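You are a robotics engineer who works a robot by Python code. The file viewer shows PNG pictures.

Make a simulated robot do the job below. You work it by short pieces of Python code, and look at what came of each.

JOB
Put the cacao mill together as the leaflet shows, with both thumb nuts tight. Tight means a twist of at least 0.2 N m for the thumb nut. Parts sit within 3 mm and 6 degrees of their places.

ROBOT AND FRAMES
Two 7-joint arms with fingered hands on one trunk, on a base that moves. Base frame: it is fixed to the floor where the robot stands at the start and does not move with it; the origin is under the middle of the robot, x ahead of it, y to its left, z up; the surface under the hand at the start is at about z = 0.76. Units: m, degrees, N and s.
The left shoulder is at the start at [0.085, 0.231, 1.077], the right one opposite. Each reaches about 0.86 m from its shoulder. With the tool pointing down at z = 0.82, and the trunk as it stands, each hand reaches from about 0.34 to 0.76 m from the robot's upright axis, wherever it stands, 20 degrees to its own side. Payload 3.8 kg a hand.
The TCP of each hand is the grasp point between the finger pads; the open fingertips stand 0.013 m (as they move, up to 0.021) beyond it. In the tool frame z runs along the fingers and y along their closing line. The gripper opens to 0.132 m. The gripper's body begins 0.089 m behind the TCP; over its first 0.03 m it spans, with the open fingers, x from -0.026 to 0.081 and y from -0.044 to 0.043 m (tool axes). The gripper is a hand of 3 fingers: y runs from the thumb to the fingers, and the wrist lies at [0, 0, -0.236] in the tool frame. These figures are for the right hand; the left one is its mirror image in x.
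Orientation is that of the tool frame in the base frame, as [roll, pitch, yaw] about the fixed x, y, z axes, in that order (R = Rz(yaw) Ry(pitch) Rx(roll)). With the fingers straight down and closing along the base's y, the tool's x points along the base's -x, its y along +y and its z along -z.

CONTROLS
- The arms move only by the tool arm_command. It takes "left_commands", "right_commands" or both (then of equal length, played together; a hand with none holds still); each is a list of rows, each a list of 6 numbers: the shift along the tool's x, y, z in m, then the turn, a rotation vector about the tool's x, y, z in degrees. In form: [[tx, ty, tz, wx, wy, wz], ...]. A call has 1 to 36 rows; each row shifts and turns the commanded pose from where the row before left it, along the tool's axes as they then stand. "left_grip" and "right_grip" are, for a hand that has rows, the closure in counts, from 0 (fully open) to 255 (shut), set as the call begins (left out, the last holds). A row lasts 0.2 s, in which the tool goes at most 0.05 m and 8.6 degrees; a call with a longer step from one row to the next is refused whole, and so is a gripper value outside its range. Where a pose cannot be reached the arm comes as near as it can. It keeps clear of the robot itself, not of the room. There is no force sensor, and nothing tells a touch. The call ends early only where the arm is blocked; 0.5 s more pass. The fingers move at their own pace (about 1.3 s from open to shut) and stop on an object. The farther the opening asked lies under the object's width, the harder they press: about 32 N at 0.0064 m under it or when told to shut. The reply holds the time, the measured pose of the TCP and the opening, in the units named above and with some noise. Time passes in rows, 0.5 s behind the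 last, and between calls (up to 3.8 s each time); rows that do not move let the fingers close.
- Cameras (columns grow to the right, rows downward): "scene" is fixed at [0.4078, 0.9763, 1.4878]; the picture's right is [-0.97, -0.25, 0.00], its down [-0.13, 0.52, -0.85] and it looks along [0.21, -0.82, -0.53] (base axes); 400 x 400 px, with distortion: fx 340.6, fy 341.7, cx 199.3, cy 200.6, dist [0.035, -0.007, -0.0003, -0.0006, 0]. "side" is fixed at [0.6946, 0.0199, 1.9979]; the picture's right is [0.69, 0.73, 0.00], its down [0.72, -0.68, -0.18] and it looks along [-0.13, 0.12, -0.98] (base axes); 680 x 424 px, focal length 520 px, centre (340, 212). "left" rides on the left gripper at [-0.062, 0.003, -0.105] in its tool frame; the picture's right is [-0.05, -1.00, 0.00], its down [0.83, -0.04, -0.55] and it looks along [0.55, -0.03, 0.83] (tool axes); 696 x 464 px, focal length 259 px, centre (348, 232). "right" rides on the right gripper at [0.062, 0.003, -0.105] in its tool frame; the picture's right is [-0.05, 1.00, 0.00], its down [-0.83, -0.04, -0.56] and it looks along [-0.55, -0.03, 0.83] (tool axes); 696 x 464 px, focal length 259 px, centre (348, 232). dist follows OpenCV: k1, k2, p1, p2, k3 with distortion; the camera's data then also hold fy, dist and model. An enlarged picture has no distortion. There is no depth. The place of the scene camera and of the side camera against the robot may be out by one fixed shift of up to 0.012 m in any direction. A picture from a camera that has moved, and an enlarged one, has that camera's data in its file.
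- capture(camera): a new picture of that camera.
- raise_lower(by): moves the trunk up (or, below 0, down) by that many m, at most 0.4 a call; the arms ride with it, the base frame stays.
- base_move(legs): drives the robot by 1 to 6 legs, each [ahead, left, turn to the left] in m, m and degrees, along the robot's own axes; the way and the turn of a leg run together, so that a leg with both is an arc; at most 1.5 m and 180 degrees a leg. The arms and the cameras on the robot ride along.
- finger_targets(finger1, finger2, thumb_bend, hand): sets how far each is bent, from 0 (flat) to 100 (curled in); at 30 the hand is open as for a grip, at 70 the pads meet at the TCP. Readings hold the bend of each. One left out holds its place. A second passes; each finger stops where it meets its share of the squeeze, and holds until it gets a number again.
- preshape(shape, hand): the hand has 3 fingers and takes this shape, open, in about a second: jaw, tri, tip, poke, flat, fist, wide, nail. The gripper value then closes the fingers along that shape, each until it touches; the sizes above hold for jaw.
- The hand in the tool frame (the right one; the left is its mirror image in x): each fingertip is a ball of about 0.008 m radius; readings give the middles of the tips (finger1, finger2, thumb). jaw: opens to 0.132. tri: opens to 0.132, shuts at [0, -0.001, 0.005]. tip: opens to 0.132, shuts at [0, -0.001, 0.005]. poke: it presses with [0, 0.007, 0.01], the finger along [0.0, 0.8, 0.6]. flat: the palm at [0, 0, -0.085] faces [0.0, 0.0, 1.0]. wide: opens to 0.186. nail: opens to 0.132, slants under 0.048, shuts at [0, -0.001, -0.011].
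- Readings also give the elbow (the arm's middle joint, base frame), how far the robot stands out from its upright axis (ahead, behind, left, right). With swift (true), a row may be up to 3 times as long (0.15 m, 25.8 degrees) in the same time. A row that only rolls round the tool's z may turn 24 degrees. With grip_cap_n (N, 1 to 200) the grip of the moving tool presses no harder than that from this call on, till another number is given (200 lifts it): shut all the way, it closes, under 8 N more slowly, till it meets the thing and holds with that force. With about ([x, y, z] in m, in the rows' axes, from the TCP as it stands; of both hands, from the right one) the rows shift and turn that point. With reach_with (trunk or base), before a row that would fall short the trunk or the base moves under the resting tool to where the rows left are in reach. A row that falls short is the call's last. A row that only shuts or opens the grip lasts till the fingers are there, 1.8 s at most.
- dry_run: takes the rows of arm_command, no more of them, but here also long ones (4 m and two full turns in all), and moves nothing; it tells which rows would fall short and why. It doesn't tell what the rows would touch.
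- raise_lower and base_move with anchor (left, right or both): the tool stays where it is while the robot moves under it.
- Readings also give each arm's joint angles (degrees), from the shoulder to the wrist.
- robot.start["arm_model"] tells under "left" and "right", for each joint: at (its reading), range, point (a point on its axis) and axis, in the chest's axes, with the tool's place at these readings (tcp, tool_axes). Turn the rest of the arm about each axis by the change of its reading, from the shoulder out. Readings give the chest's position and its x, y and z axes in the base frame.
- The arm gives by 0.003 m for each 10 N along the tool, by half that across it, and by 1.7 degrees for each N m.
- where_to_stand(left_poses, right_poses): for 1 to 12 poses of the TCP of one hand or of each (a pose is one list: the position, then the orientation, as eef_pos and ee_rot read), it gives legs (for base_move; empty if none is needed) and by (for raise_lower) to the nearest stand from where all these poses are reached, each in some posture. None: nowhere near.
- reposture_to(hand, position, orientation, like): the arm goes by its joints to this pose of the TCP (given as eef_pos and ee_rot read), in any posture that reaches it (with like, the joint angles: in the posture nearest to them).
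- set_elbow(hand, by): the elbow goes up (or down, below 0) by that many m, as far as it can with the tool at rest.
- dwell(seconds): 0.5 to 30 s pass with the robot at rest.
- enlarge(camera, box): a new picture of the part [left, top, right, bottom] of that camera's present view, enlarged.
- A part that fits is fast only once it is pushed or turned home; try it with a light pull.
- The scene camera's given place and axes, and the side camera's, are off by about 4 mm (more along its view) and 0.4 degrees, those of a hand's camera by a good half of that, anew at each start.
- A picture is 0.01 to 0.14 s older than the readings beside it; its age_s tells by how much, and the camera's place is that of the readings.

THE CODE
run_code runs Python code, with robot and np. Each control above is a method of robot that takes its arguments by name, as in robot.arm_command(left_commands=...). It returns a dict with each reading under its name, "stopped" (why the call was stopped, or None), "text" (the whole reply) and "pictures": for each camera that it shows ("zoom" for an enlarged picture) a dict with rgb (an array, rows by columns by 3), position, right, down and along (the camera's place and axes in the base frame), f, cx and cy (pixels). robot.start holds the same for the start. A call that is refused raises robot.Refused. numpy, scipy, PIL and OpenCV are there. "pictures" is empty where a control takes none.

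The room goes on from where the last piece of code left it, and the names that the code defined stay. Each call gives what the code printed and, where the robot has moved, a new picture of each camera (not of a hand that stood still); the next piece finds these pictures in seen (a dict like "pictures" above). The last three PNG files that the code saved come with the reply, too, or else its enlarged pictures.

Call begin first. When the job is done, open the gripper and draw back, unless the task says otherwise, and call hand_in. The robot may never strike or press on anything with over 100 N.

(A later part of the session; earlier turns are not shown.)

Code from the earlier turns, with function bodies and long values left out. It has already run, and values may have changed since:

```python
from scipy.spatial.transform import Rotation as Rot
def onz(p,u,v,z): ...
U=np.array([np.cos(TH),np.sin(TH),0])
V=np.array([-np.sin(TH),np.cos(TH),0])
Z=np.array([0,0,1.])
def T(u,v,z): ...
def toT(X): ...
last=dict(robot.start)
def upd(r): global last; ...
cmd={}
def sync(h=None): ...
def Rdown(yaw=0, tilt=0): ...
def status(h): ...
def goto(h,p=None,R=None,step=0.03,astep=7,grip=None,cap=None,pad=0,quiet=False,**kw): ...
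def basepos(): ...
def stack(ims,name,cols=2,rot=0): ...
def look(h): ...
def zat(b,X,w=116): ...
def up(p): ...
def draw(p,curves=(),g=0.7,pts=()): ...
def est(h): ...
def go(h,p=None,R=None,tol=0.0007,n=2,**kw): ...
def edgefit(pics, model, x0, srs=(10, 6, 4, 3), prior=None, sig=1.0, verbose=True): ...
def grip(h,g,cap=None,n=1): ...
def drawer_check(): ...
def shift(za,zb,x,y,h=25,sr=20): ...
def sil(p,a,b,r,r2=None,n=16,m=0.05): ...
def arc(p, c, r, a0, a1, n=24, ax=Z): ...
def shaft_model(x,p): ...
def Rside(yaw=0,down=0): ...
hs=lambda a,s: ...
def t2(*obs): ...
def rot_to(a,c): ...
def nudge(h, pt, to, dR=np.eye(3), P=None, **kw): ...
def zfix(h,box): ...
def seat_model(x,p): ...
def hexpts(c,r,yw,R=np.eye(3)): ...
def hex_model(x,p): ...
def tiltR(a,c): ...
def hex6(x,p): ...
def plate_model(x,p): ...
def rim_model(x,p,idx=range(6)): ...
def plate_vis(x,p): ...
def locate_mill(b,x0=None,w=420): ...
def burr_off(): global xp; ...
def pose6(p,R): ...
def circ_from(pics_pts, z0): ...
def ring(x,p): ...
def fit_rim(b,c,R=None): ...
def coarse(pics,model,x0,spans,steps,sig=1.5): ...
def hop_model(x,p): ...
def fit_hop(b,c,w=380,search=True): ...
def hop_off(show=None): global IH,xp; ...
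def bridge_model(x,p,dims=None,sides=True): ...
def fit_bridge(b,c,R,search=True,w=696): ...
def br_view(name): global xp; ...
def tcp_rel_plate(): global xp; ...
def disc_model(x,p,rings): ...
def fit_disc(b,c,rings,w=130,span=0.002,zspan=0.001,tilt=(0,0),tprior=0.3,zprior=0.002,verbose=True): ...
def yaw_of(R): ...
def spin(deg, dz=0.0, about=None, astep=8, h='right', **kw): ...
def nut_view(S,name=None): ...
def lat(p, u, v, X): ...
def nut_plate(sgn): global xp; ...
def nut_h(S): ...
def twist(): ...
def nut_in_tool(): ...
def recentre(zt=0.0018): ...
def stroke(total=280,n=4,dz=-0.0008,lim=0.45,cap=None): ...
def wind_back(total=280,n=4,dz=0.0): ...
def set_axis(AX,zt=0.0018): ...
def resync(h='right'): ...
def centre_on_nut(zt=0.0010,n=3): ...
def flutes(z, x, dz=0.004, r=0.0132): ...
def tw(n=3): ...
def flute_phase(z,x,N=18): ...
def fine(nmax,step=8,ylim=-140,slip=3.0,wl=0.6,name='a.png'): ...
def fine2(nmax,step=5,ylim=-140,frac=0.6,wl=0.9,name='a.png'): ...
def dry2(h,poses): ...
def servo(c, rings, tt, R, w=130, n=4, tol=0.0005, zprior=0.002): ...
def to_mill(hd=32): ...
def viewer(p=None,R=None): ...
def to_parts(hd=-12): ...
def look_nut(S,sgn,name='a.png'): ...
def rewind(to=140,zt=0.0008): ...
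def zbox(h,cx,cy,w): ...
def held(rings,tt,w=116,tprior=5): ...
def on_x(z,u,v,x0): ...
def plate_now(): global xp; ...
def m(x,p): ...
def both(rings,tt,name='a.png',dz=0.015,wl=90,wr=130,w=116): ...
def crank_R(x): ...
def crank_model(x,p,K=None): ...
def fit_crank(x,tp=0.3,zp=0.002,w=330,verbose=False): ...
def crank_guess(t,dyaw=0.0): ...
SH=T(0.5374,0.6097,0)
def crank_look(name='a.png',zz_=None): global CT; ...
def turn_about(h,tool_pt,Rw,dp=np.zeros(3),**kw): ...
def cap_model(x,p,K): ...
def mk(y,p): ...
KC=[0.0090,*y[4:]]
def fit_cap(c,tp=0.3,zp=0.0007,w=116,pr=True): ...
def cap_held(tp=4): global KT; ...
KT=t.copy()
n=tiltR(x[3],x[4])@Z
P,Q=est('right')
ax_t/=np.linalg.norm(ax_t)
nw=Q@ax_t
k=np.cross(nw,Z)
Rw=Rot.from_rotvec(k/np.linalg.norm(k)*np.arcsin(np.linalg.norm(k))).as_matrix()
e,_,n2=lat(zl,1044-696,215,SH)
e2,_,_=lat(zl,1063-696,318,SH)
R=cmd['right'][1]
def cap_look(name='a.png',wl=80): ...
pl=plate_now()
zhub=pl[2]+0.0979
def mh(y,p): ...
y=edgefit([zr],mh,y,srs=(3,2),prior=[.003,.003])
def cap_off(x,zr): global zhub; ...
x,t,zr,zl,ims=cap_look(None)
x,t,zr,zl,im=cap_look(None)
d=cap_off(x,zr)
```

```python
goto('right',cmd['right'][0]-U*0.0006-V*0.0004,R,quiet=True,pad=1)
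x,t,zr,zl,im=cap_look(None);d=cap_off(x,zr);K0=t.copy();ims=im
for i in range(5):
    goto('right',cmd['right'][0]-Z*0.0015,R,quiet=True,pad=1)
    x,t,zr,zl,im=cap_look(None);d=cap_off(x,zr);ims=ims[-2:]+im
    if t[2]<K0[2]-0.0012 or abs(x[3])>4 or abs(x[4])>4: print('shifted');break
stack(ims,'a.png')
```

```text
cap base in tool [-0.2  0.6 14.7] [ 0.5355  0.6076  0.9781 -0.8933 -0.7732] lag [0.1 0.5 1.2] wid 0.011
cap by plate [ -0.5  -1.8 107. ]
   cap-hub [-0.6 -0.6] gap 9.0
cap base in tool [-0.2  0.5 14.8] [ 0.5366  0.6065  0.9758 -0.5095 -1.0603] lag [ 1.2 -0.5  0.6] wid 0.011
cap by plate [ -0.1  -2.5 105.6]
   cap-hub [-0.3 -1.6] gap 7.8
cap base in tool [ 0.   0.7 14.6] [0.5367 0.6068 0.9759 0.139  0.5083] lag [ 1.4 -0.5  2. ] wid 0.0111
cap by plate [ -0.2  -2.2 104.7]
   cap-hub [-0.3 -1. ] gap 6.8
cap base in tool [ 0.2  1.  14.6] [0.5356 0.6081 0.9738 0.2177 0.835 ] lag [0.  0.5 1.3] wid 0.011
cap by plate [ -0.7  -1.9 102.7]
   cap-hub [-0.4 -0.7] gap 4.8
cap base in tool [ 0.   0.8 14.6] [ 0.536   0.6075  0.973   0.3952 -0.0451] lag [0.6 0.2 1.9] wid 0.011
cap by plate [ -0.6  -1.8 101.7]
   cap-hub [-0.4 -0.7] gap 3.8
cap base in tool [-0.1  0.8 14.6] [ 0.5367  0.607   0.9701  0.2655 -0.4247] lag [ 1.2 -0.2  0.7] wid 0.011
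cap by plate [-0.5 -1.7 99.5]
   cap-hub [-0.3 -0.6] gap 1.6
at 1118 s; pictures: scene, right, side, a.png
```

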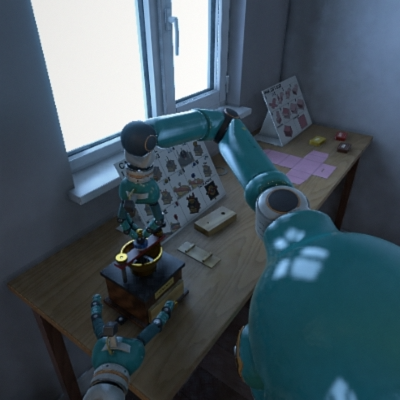

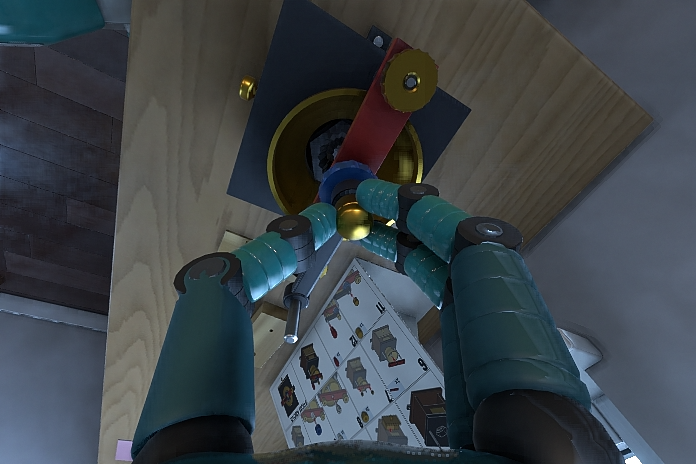

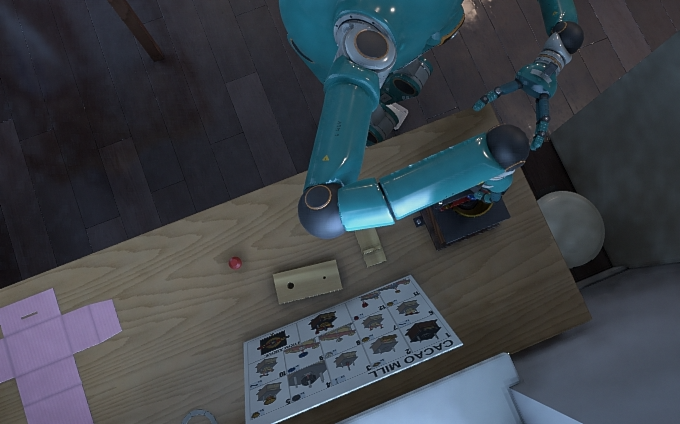

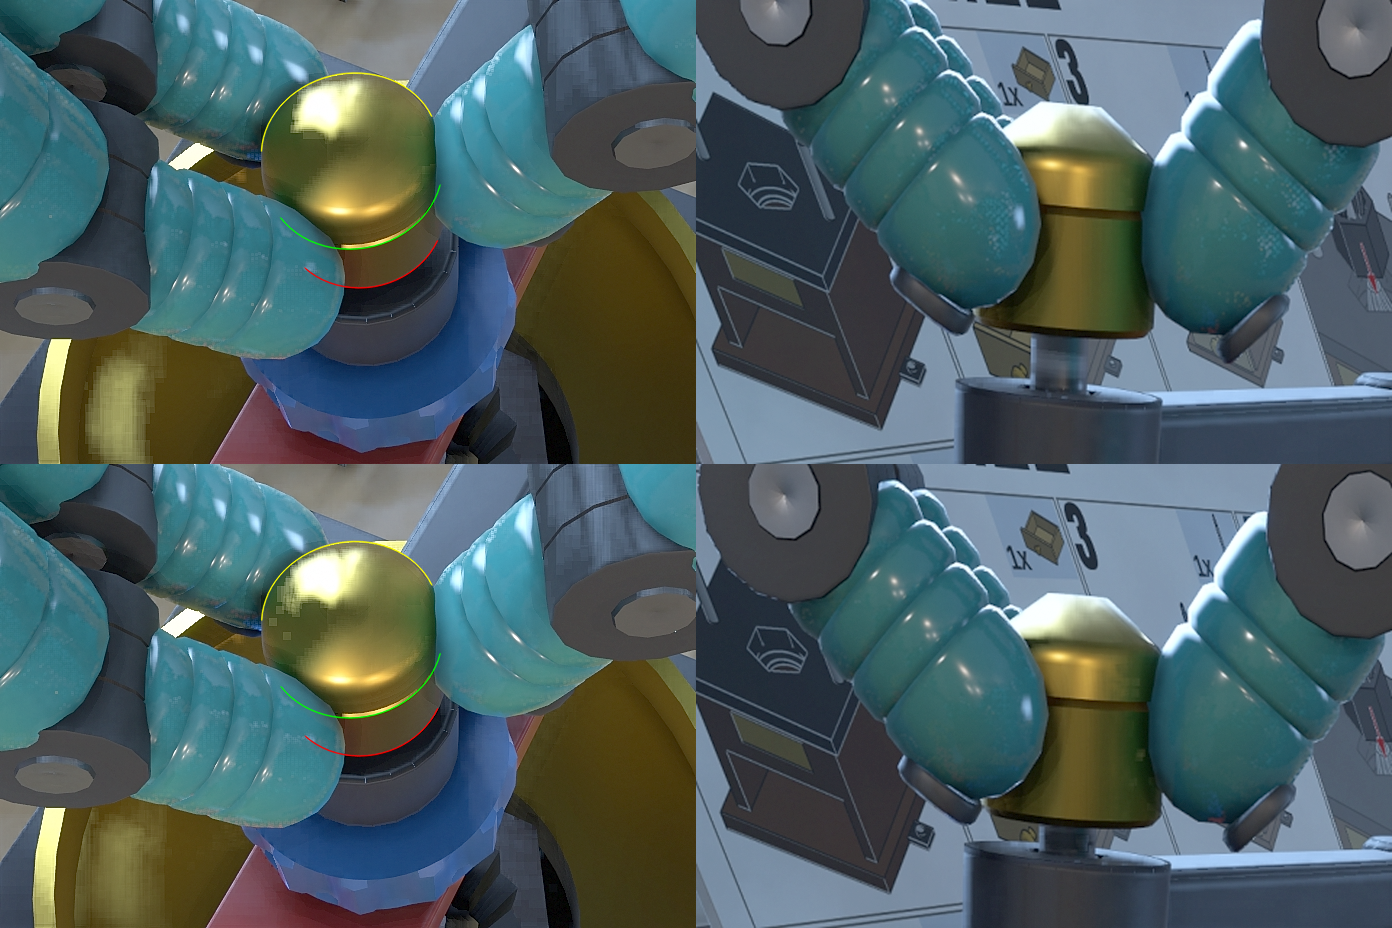

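```python
goto('right',cmd['right'][0]+U*0.0002+V*0.0004-Z*0.001,R,quiet=True,pad=1)
ims=[]
for i in range(4):
    x,t,zr,zl,im=cap_look(None);d=cap_off(x,zr);ims=ims[-2:]+im
    if t[2]<K0[2]-0.0015 or i==3: break
    goto('right',cmd['right'][0]-Z*0.0012,R,quiet=True,pad=1)
stack(ims,'a.png')
```

```text
cap base in tool [-0.1  0.8 14.5] [ 0.5355  0.6073  0.969   0.4381 -0.6169] lag [-0.1 -0.3  0.5] wid 0.011
cap by plate [-0.4 -1.8 98.5]
   cap-hub [-0.3 -0.6] gap 0.6
cap base in tool [-0.   0.8 14.3] [ 0.5357  0.6082  0.9684  0.1292 -0.8201] lag [0.2 0.6 0.8] wid 0.011
cap by plate [ 0.1 -1.3 98.1]
   cap-hub [-0.1 -0.2] gap 0.1
cap base in tool [-0.   0.8 14.4] [ 0.5367  0.6071  0.9678 -0.1592 -0.5477] lag [ 1.  -0.5  1.5] wid 0.011
cap by plate [-0.1 -1.4 97.1]
   cap-hub [-0.1 -0.2] gap -0.8
cap base in tool [ 0.1  0.8 14.2] [0.5362 0.6079 0.9668 0.4967 0.3674] lag [0.6 0.1 1.5] wid 0.0111
cap by plate [-0.7 -1.5 96.4]
   cap-hub [-0.4 -0.4] gap -1.5
at 1120 s; pictures: scene, right, side, a.png
```

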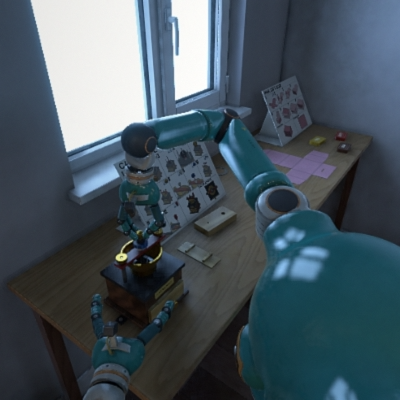

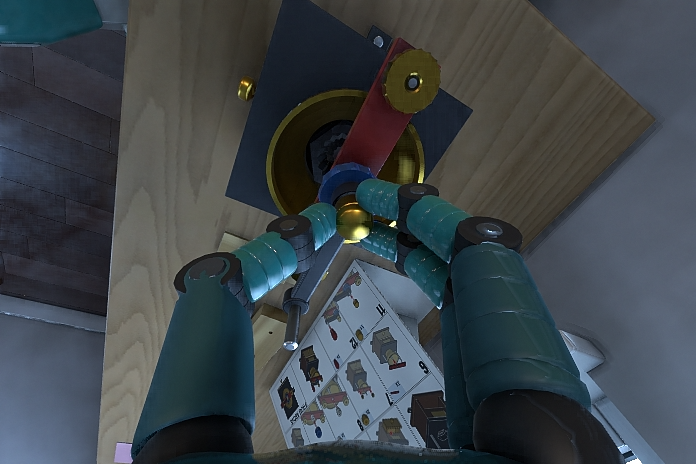

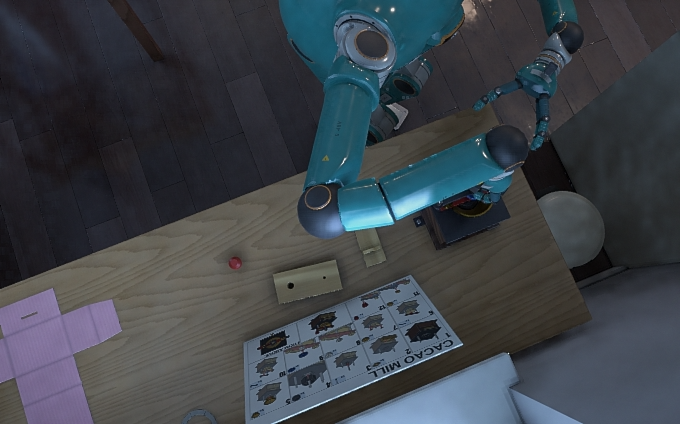

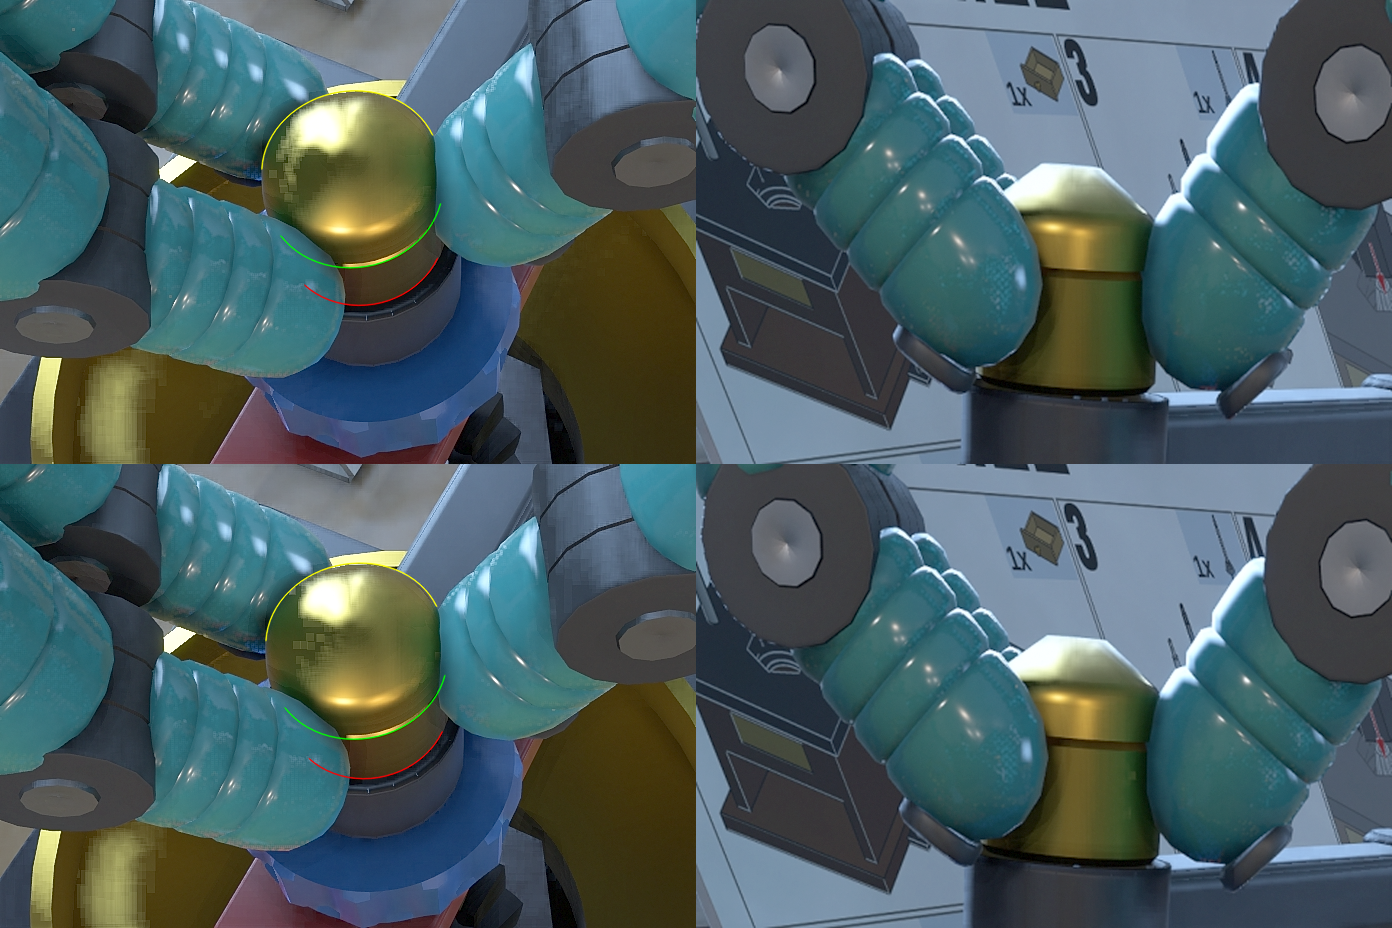

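```python
grip('right',255,cap=18,n=2)
for i in range(2):
    goto('right',cmd['right'][0]-Z*0.0015,R,quiet=True,pad=1)
    x,t,zr,zl,im=cap_look(None)
ims=[draw(zat(look('left'),SH+Z*0.968,100))]
grip('right',255,cap=6,n=2)
goto('right',cmd['right'][0]+Z*0.0065,R,step=0.003,quiet=True,pad=1)
x,t,zr,zl,im=cap_look(None);ims.append(draw(zat(look('left'),SH+Z*0.968,100)))
stack(ims,'a.png')
```

```text
grip 255 w 0.0108 [69.0, 68.0, 66.0] [[0.0122, 0.0103, 0.0051], [-0.0118, 0.0118, 0.0055], [0.0001, -0.0114, 0.0037]] None
cap base in tool [-0.1  1.  13.6] [ 0.5372  0.6077  0.9664  1.4634 -1.388 ] lag [1.4 0.1 2. ] wid 0.0106
cap by plate [-0.6 -1.5 96.3]
cap base in tool [-0.2  0.9 13.6] [ 0.5372  0.6081  0.9657  1.1297 -1.3209] lag [1.4 0.6 2.7] wid 0.0107
cap by plate [-0.5 -1.1 96.2]
grip 255 w 0.011 [69.0, 68.0, 66.0] [[0.0117, 0.0106, 0.0053], [-0.0113, 0.0123, 0.0041], [0.0003, -0.0141, 0.0032]] None
cap base in tool [-0.2  0.7 14.3] [ 0.5355  0.6077  0.9683  0.3767 -1.6855] lag [-0.2  0.3 -0.4] wid 0.0106
cap by plate [-0.6 -1.4 98.3]
at 1124 s; pictures: scene, side, a.png
```

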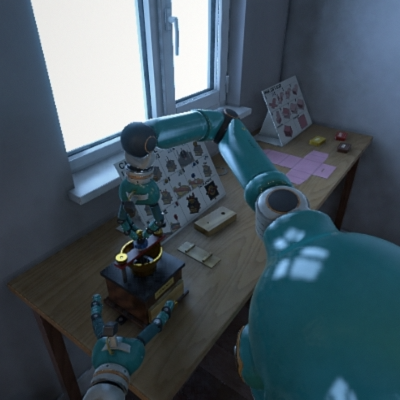

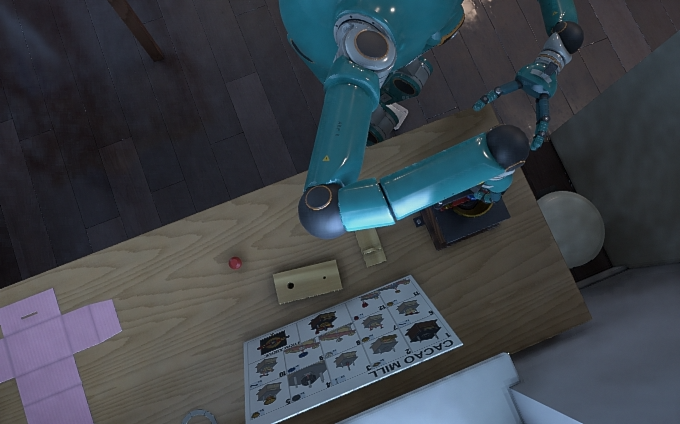

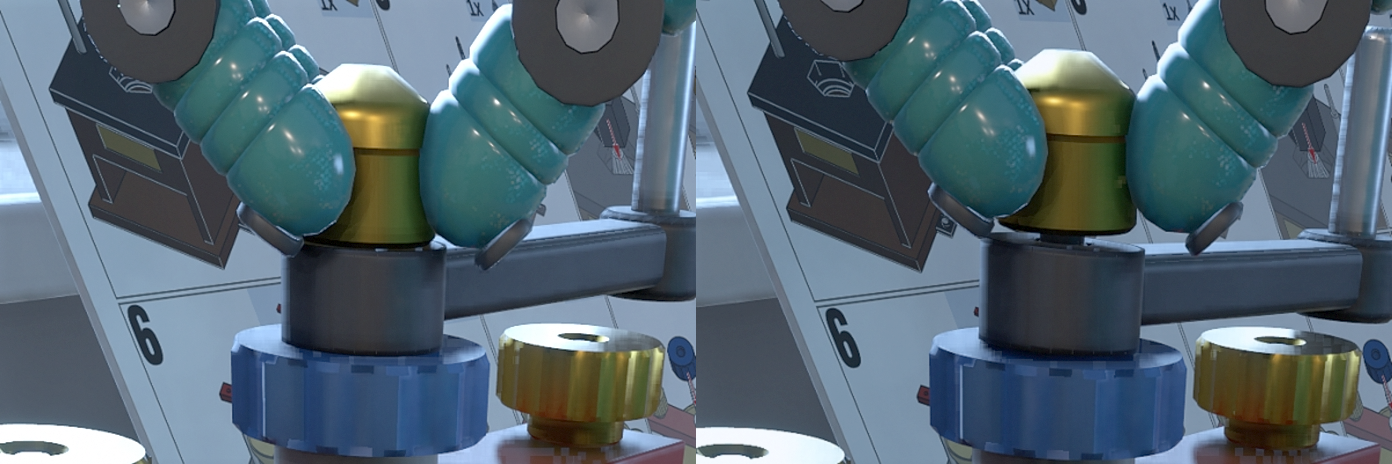

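```python
goto('right',cmd['right'][0]-Z*0.0035,R,step=0.002,quiet=True,pad=1)
x,t,zr,zl,im=cap_look(None)
grip('right',200,cap=6,n=3)
resync();goto('right',cmd['right'][0]+Z*0.05,Rdown(-60,0),step=0.012,quiet=True)
l=look('left');stack([draw(zat(l,SH+Z*0.968,100)),draw(zat(l,SH+Z*0.965-V*0.03,170))],'a.png')
```

```text
cap base in tool [-0.1  0.8 14.1] [ 0.5368  0.6086  0.9682  0.4026 -0.8007] lag [1.1 1.  2.8] wid 0.0106
cap by plate [ 0.  -0.6 96.7]
grip 200 w 0.0274 [61.0, 61.0, 62.0] [[0.0126, 0.0224, 0.0052], [-0.012, 0.0213, 0.0048], [0.0, -0.0224, 0.0045]] None
at 1128 s; pictures: scene, right, side, a.png
```

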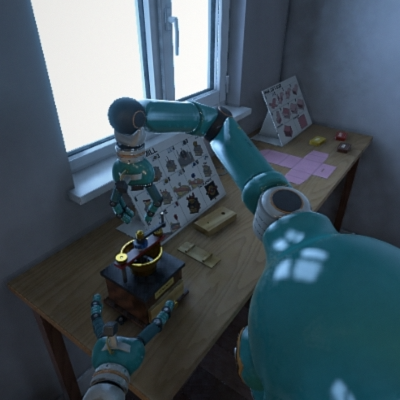

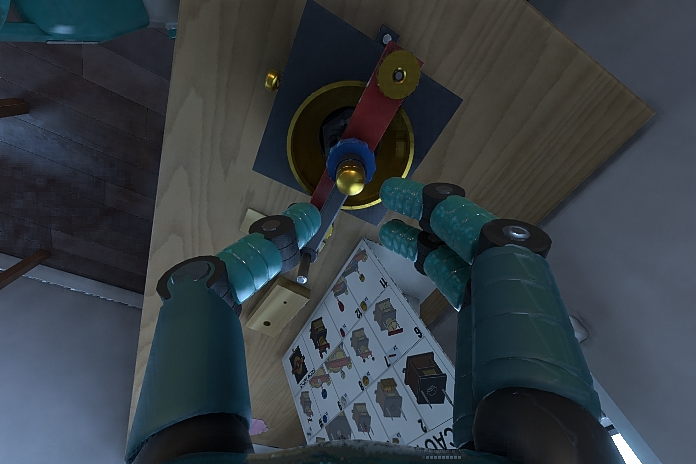

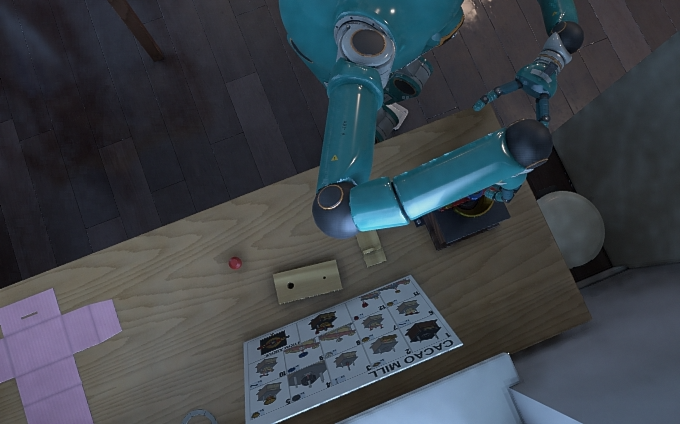

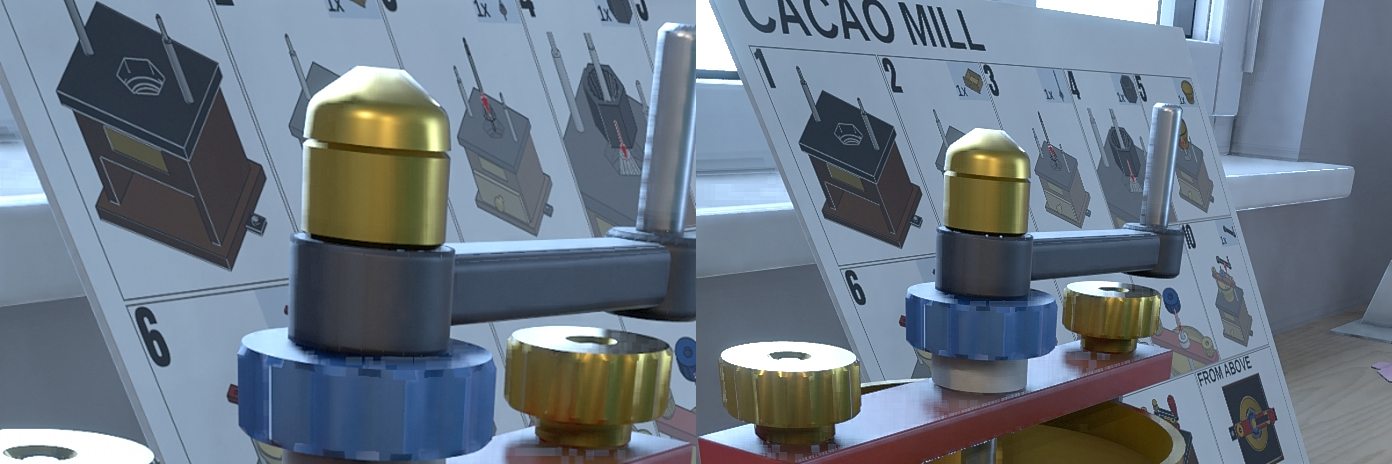

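```python
goto('right',T(0.52,0.585,1.05),Rdown(-30,0),quiet=True);goto('right',T(0.51,0.58,1.05),Rdown(30,0),quiet=True)
to_parts(-15)
R=Rdown(0,0)
goto('right',T(0.44,0.10,0.98),R,quiet=True,grip=170)
go('right',T(0.462,0.072,0.89),R,n=0)
c=T(0.462,0.072,0.785);z1=up(zat(look('right'),c,116));z3=zat(look('left'),T(0.462,0.072,0.78),36)
go('right',T(0.462,0.072,0.84),R,n=0)
z2=up(zat(look('right'),c,140))
stack([draw(z1),draw(z2),draw(z3)],'a.png')
```

```text
left T=[0.4219 0.9014 1.1792] err_mm=[0. 0. 0.] werr=[0. 0. 0.] w=0.132 j=[69.5, 53.3, -17.3, 113.9, -78.2, 60.9, -102.7] right T=[0.5118 0.5809 1.1274] err_mm=[0. 0. 0.] werr=[0. 0. 0.] w=0.0274 j=[88.7, 85.4, -33.3, 115.2, 115.2, -115.6, -26.9]
None (np.float64(0.04219320851252692), np.float64(0.6264936018471525), -14.0)
right at [0.4632 0.071  0.8916] e=[ 1.2 -1.   1.6] w=[0.08 0.11 0.12] wid=0.0426 j=[73.7, 73.2, -53.2, 73.9, 86.8, -89.4, -87.4]
right at [0.4629 0.0726 0.8407] e=[0.9 0.6 0.7] w=[0.06 0.11 0.09] wid=0.0426 j=[69.4, 70.5, -54.0, 72.3, 84.5, -84.3, -87.8]
at 1143 s; pictures: scene, right, left, side, a.png
```

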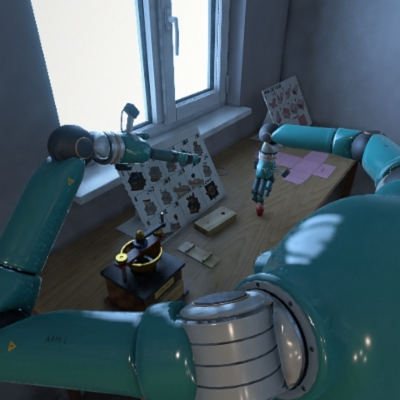

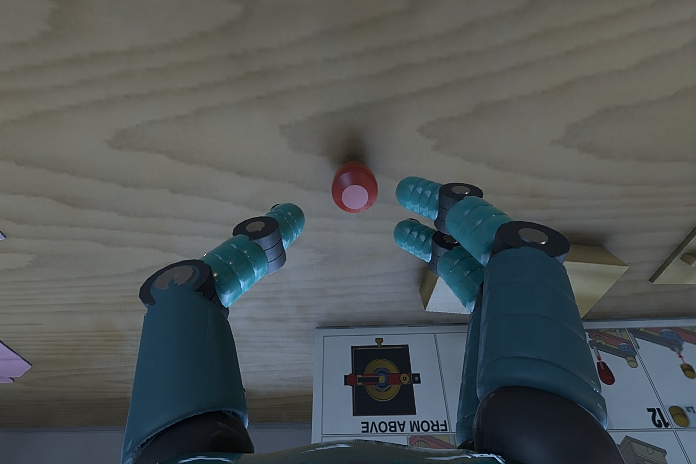

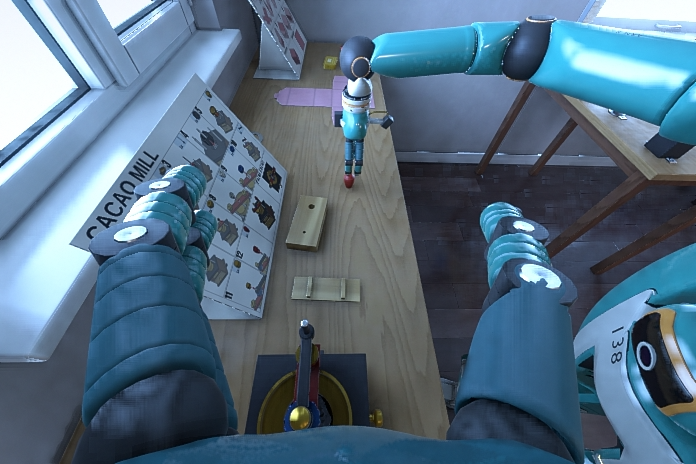

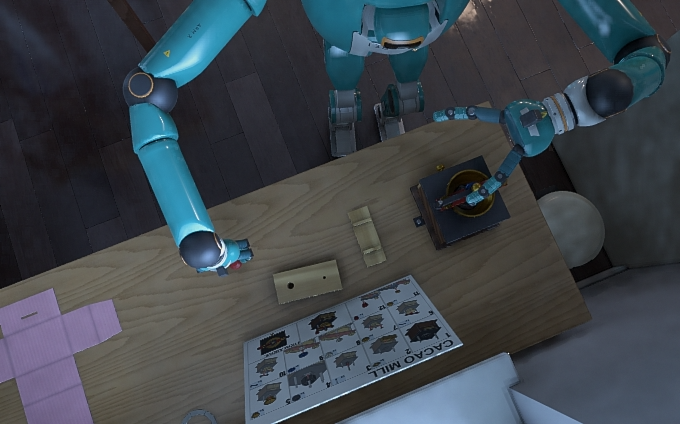

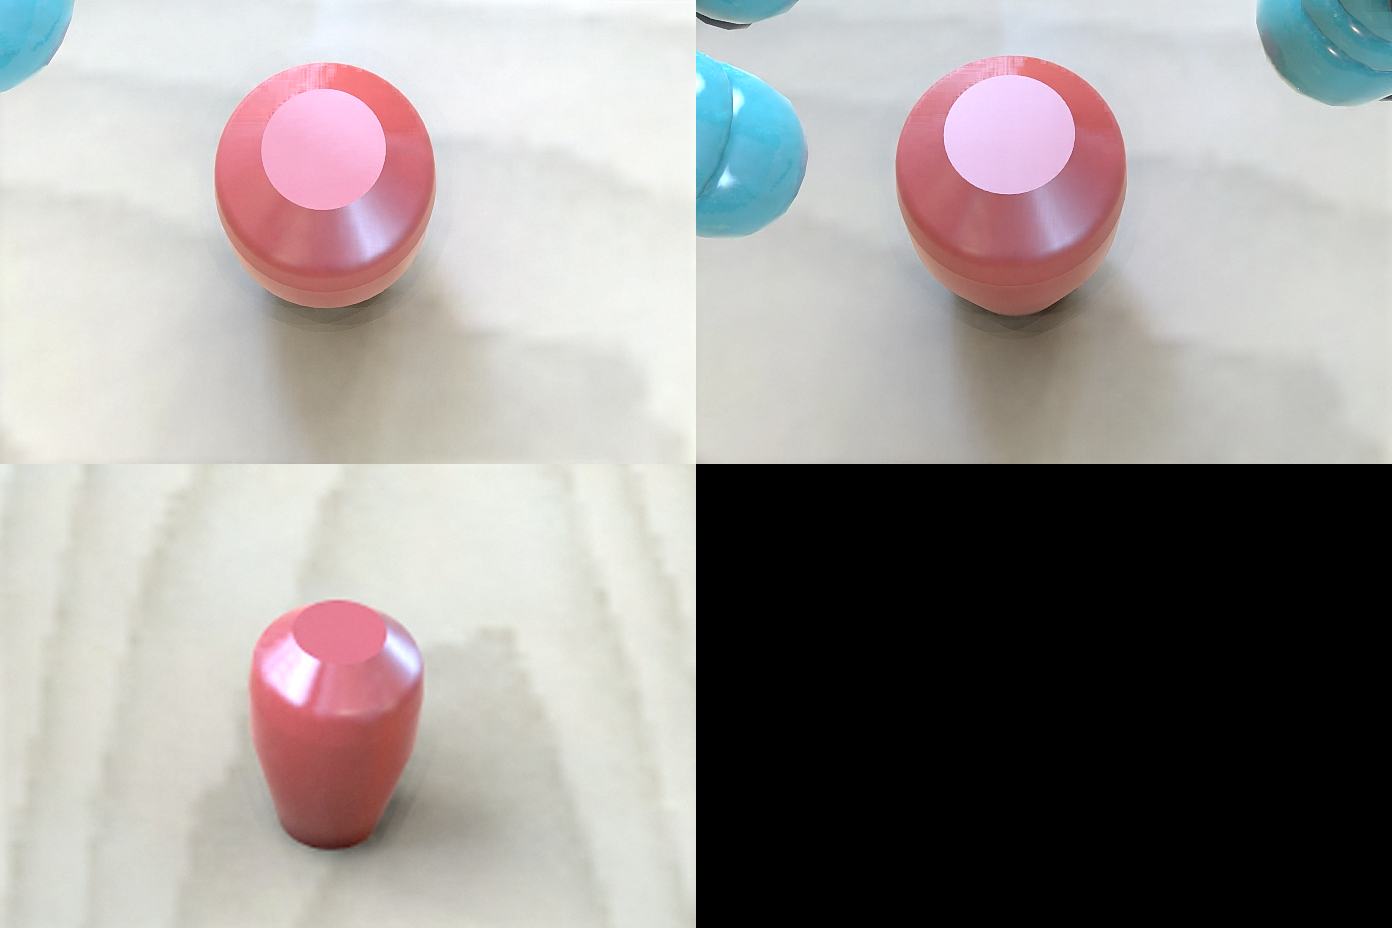

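```python
print(t2((z1,323.5,149),(z3,339,631-464)),t2((z2,1009.5-696,134),(z3,339,631-464)))
for zt in (0.800,0.803,0.806):
    print(zt,[(np.round(toT(onz(q,u,v,zt)),4),round(np.linalg.norm(onz(q,u-w,v,zt)-onz(q,u+w,v,zt))*1e3,2)) for q,u,v,w in ((z1,323.5,149,62.3),(z2,313.5,134,65.5))])
X=onz(z2,313.5,134,0.803)
for v,w in((631,46.5),(672,86),(730,82),(822,50)):
    e,zz1,_=lat(z3,336,v-464,X);print(v,round(zz1,4),round((lat(z3,336+w,v-464,X)[0]-e)*1e3,2))
```

```text
(array([0.4669, 0.0744, 0.8012]), array([0.8028, 0.7997])) (array([0.4669, 0.0755, 0.8019]), array([0.8032, 0.8006]))
0.8 [(array([0.4678, 0.0744, 0.8   ]), np.float64(16.11)), (array([0.4685, 0.0755, 0.8   ]), np.float64(16.17))]
0.803 [(array([0.4668, 0.0744, 0.803 ]), np.float64(15.86)), (array([0.467 , 0.0755, 0.803 ]), np.float64(15.83))]
0.806 [(array([0.4657, 0.0744, 0.806 ]), np.float64(15.61)), (array([0.4656, 0.0755, 0.806 ]), np.float64(15.5))]
631 0.8006 7.83
672 0.7915 14.62
730 0.7783 14.15
822 0.7565 8.84
at 1143 s; pictures: none, as the robot has not moved
```

```python
def mk(y,p):
    i=0 if p is z1 else 2
    return disc_model([y[i],y[i+1],0.803,0,0],p,[(y[4],0,-180,180),(y[5],y[6],90,270)])
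y=edgefit([z1,z2],mk,[0.4668,0.0744,0.467,0.0755,0.0079,0.0145,0.0085],srs=(5,3,2),prior=[.002]*7);print(y*1e3)
KNOB=[(y[4],0,-180,180),(y[5],y[6],90,270)]
c=T(0.467,0.075,0.803)
c,z=servo(c,KNOB,np.array([0,0.001,0.022]),R,n=2,w=140)
c,z=servo(c,KNOB,np.array([0,0.001,0.004]),R,n=2,w=140)
c,z=servo(c,KNOB,np.array([0,0.001,-0.009]),R,n=3,w=140)
stack([draw(z2,mk(y,z2)),draw(up(zat(look('right'),c-Z*0.01,200)))],'a.png')
```

```text
fit [0.467  0.0744 0.4672 0.0756 0.0079 0.0143 0.0066] med px 0.08 inl 1.0
[466.9553  74.4458 467.2297  75.5514   7.9311  14.2911   6.5755]
in tool [-4.35  2.88 37.69] [ 0.4672  0.0755  0.803  -0.1077  0.0315]
in tool [-0.03  1.3  22.99] [ 0.4673  0.0751  0.8022 -0.1981  0.0221]
in tool [-0.03  1.29 22.99] [ 0.4674  0.0751  0.8022 -0.2172  0.0235]
in tool [0.38 0.84 3.75] [ 0.4671  0.0752  0.8024 -0.3727 -0.0065]
in tool [0.32 0.84 3.85] [ 0.4671  0.0752  0.8023 -0.5099 -0.0132]
in tool [ 0.07  2.6  -9.02] [ 0.4668  0.0756  0.8023 -0.6669 -0.0174]
in tool [-0.11  0.23 -9.08] [ 0.467   0.0751  0.8025 -0.5663 -0.0322]
at 1146 s; pictures: scene, right, side, a.png
```

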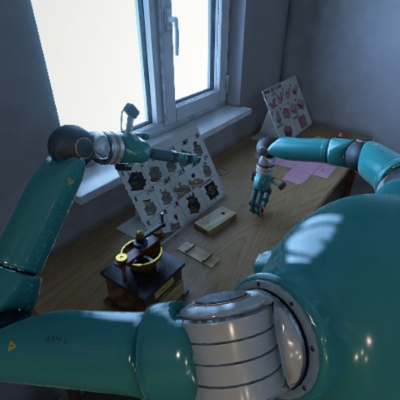

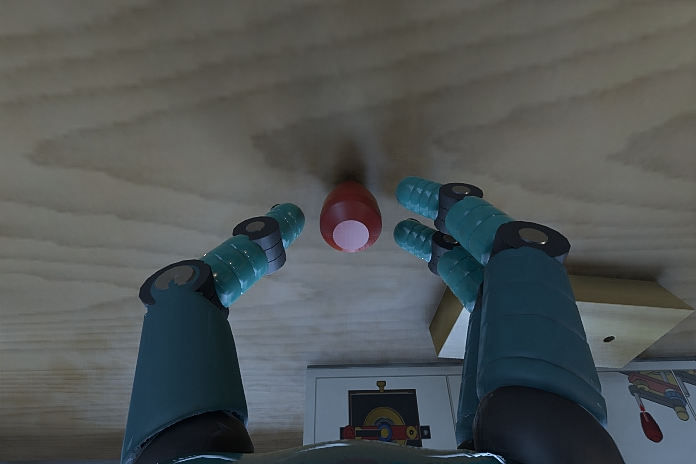

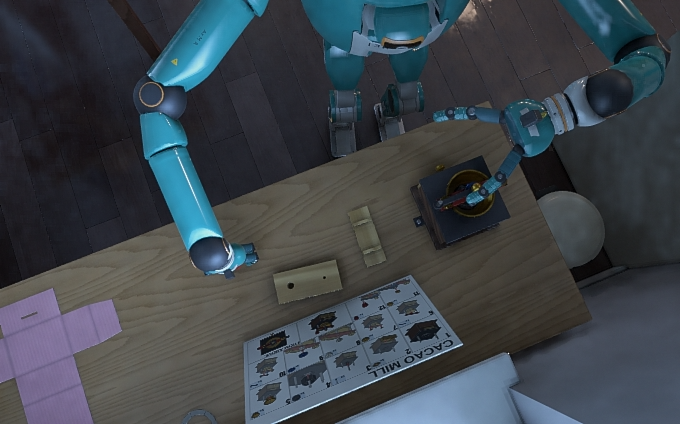

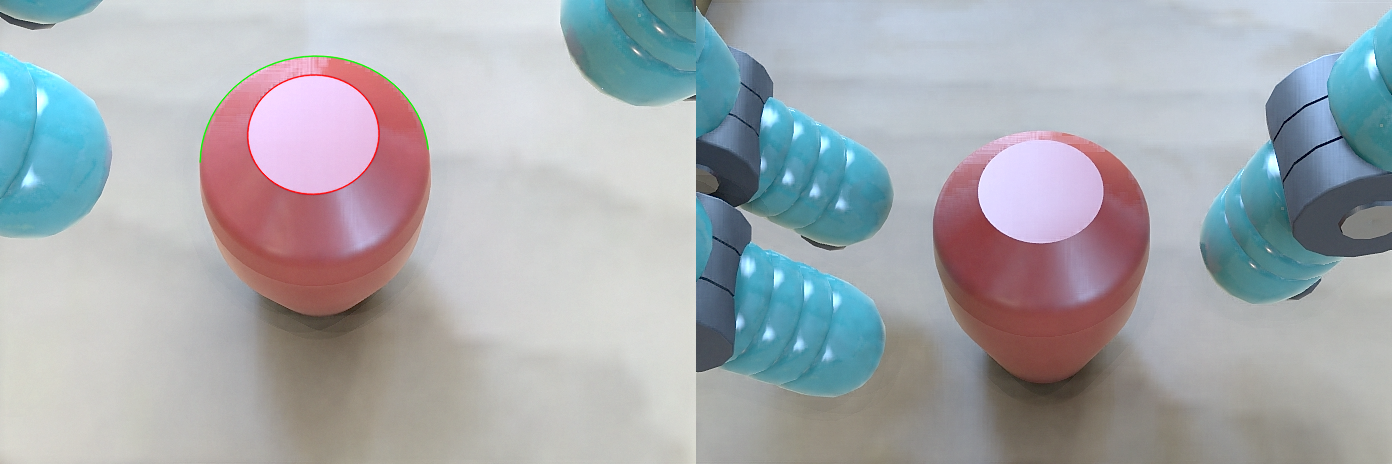

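```python
BT,x,z=held(KNOB,np.array([0,0.0005,-0.009]),w=140)
grip('right',255,cap=8,n=3)
BT,x,z=held(KNOB,BT,w=140)
goto('right',cmd['right'][0]+Z*0.005,R,step=0.004,quiet=True)
for i in range(2):
    BT,x,z=held(KNOB,BT,w=140);upd(robot.dwell(seconds=5))
BT,x,z=held(KNOB,BT,w=140)
stack([draw(up(zat(look('right'),T(*x[:3])-Z*0.01,200))),draw(zat(look('left'),T(*x[:3])-Z*0.02,50))],'a.png')
```

```text
in tool [-0.2  0.2 -9. ] [ 0.4671  0.0751  0.8023 -0.7124 -0.0447] lag [ 1.  -0.8  0.9] wid 0.0426
grip 255 w 0.0219 [63.0, 62.0, 64.0] [[0.0124, 0.0208, 0.0049], [-0.0118, 0.0213, 0.0042], [0.0005, -0.018, 0.0038]] None
in tool [  1.7  -0.6 -12.5] [ 0.4651  0.0741  0.8059 -0.856   0.5641] lag [ 0.9 -0.9  0.9] wid 0.0219
in tool [  2.1  -1.  -12.5] [ 0.4651  0.0742  0.8112 -0.7679  0.6338] lag [ 1.2 -0.4  1.2] wid 0.0213
in tool [  1.1  -1.7 -11.8] [ 0.4661  0.0735  0.8104 -0.0627  0.577 ] lag [ 1.3 -0.5  1.2] wid 0.0228
in tool [  1.9  -0.6 -13.7] [ 0.4654  0.0746  0.8124  0.8541 -0.0602] lag [ 1.3 -0.5  1.2] wid 0.0224
at 1159 s; pictures: scene, right, side, a.png
```

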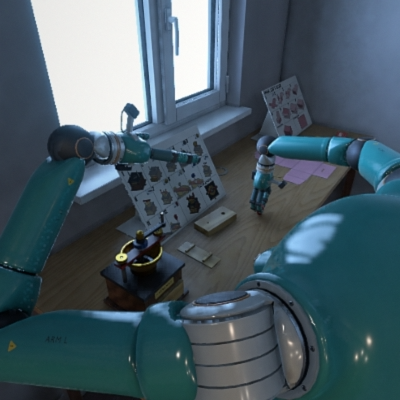

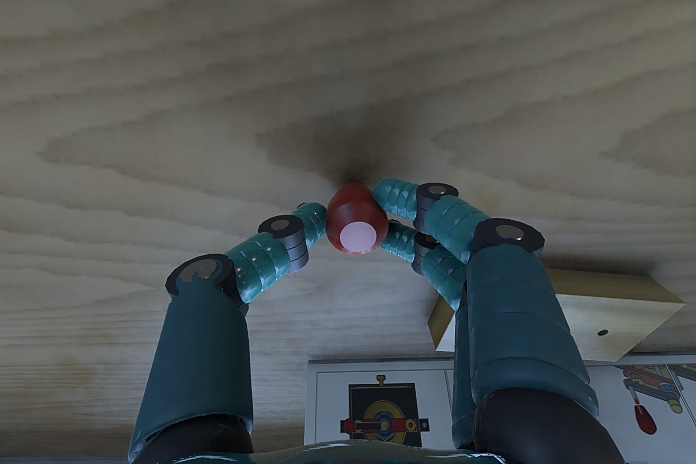

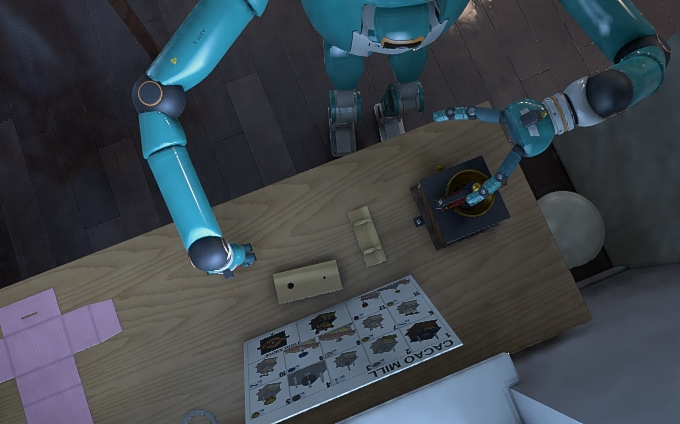

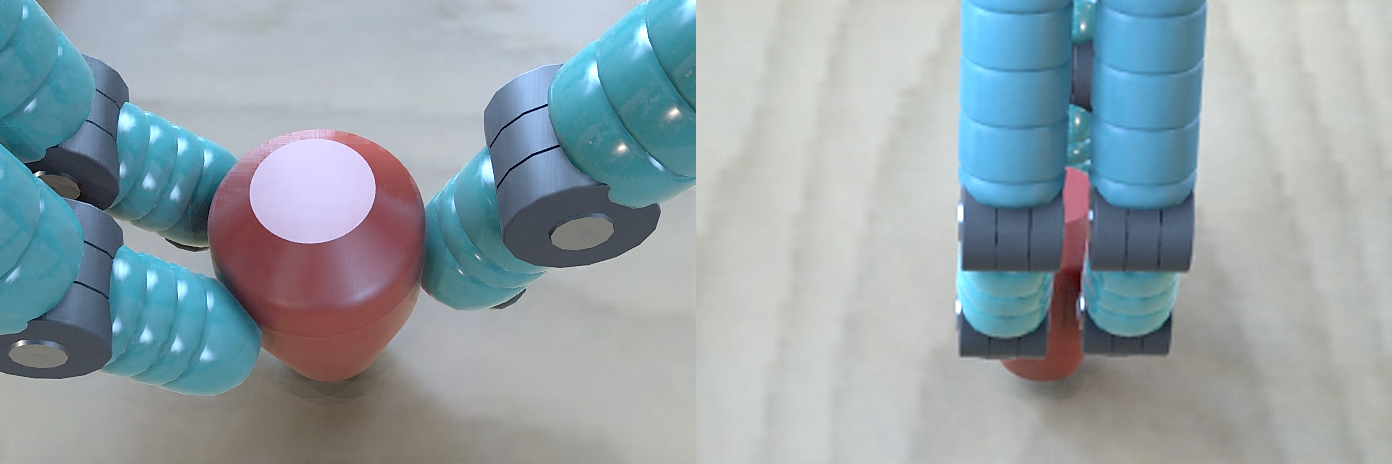

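```python
def knob_held(t):
    b=look('right');P,Q=b['tcp'];z=up(zat(b,P+Q@t,140))
    im=z['rgb'].astype(float);m=lambda x,p:disc_model(x,p,KNOB)
    x=[*toT(P+Q@t),0,0];m1=lambda x,p:disc_model(x,p,KNOB[:1])
    x=coarse([z],m1,x,[.005,.005,0,0,0],[.0003,.0003,.001,1,1],sig=2)
    x=edgefit([z],m1,x,srs=(5,3,2.5),prior=[.01,.01,.002,.3,.3],verbose=False)
    x=edgefit([z],m,x,srs=(8,5,3,2.5),prior=[.01,.01,.002,5,5],verbose=False)
    t=Q.T@(T(*x[:3])-P);print('top in tool',np.round(t*1e3,1),np.round(x,4),'lag',np.round(toT(P-cmd['right'][0])*1e3,1),'wid',last['right_width'])
    return t,x,z
BT,x,z=knob_held(np.array([0,0.003,-0.009]));ims=[draw(z,disc_model(x,z,KNOB))]
resync();goto('right',cmd['right'][0]+Z*0.06,R,step=0.012,quiet=True)
goto('right',T(0.42,0.14,0.99),R,quiet=True,step=0.025);goto('right',T(0.345,0.25,1.17),Rdown(-15,0),step=0.025)
BT,x,z=knob_held(BT);ims.append(draw(z,disc_model(x,z,KNOB)))
stack(ims,'a.png')
```

```text
top in tool [ -0.2   3.4 -10.5] [ 0.4674  0.0786  0.8092 -1.4464 -2.0589] lag [ 1.3 -0.5  1.2] wid 0.0224
right T=[0.3427 0.2497 1.17  ] err_mm=[-2.3 -0.3  0. ] werr=[-0.  -0.1  0. ] w=0.0226 j=[110.7, 86.8, -56.2, 108.2, 118.2, -113.0, -34.1]
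top in tool [ -0.6   3.5 -10.6] [ 0.3446  0.2523  1.1809 -0.8473 -2.221 ] lag [-1.8 -0.9  0.3] wid 0.0226
at 1164 s; pictures: scene, right, side, a.png
```

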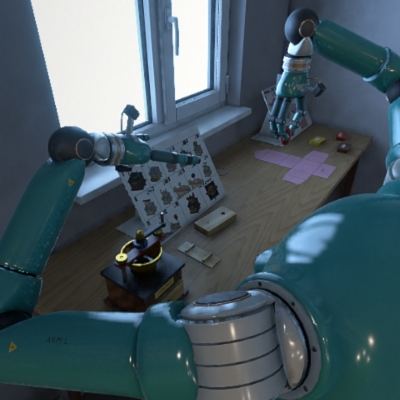

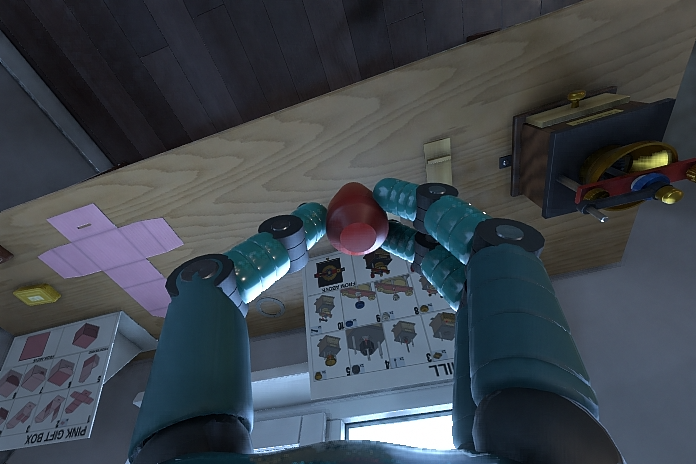

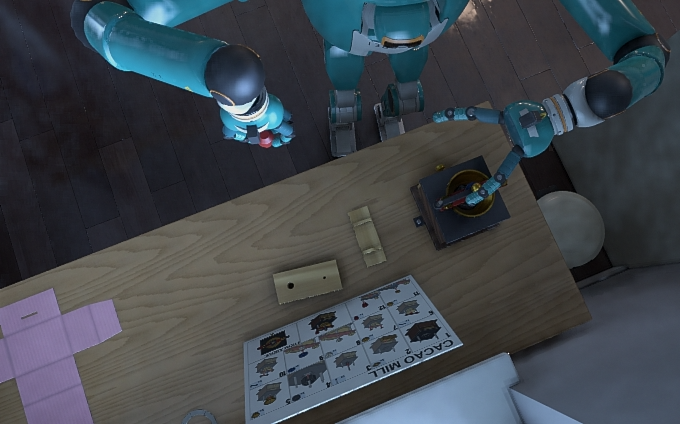

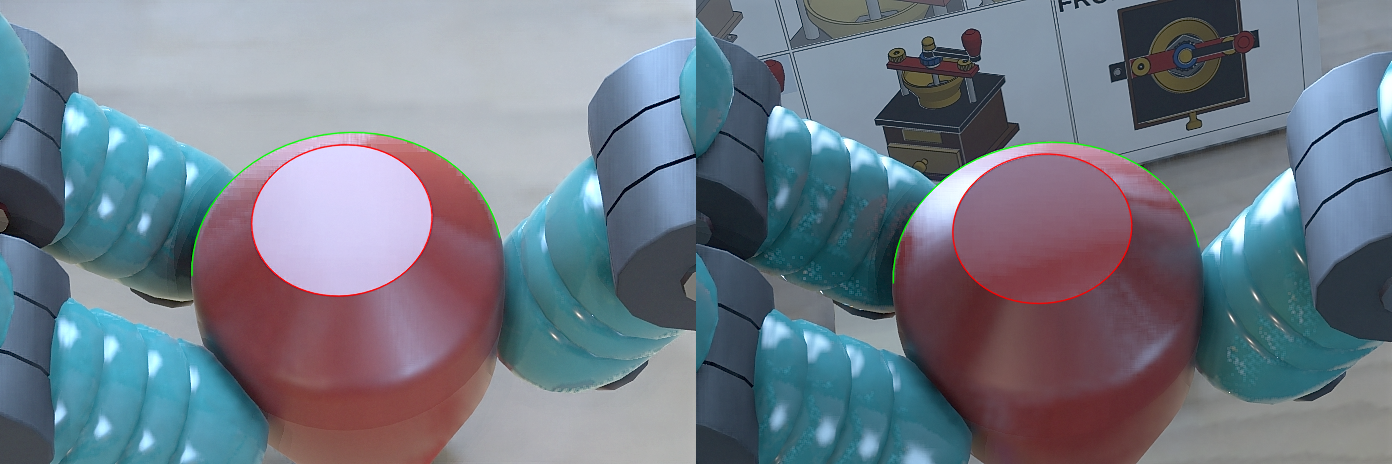

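```python
r=upd(robot.base_move(legs=[[0,0,float(32-basepos()[2])]]));sync();print(r['stopped'],basepos())
r=upd(robot.raise_lower(by=-0.05));sync();print(status('right'),status('left'))
resync('left');goto('left',T(0.44,0.83,1.03),Rdown(-55,80),quiet=True);VIEW3=(T(0.41,0.71,0.975),Rdown(-57,87))
print(dry2('left',[VIEW3])[:200]);go('left',*VIEW3,n=0)
PIN=T(0.537,0.527,0);R=Rdown(30,0)
print(dry2('right',[(PIN+Z*1.07,R),(PIN+Z*1.05,Rdown(-60,0)),(PIN+Z*1.0,Rdown(-60,0))])[:300])
resync();go('right',PIN+Z*1.06,R,n=0)
BT,x,z=knob_held(BT)
zl=zat(look('left'),PIN+Z*1.02,130);zr=up(zat(look('right'),PIN+Z*1.0,200))
stack([draw(zr),draw(zl)],'a.png')
```

```text
None (np.float64(0.04031563592020913), np.float64(0.6233038179735056), 32.1)
right T=[0.521  0.5827 1.1209] err_mm=[0. 0. 0.] werr=[0. 0. 0.] w=0.0226 j=[116.8, 90.8, -51.2, 112.4, 120.6, -114.9, -30.5] left T=[0.426  0.8926 1.1308] err_mm=[0. 0. 0.] werr=[0. 0. 0.] w=0.132 j=[75.4, 56.6, -14.3, 118.9, -79.3, 61.2, -97.9]
every row is in reach
left fingertips at the last pose, as now bent (base frame): [[0.712, 0.524, 0.985], [0.712, 0.525, 0.961], [0.566, 0.495, 0.973]]
left at [0.4106 0.7083 0.973 ] e=[ 0.6 -1.7 -2. ] w=[ 0.18 -0.18 -0.01] wid=0.132 j=[50.8, 30.5, -35.2, 126.7, -102.8, 39.1, -115.5]
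every row is in reach
right fingertips at the last pose, as now bent (base frame): [[0.708, 0.314, 0.993], [0.714, 0.29, 0.993], [0.673, 0.296, 0.994]]
right at [0.5366 0.525  1.06  ] e=[-0.4 -2.   0. ] w=[ 0.18 -0.12 -0.1 ] wid=0.0224 j=[105.2, 106.0, -52.7, 120.0, 117.8, -104.5, -42.2]
top in tool [ -0.8   3.3 -10.8] [ 0.5355  0.5282  1.0708 -1.8469 -1.039 ] lag [-0.4 -2.   0. ] wid 0.0224
at 1173 s; pictures: scene, right, left, side, a.png
```

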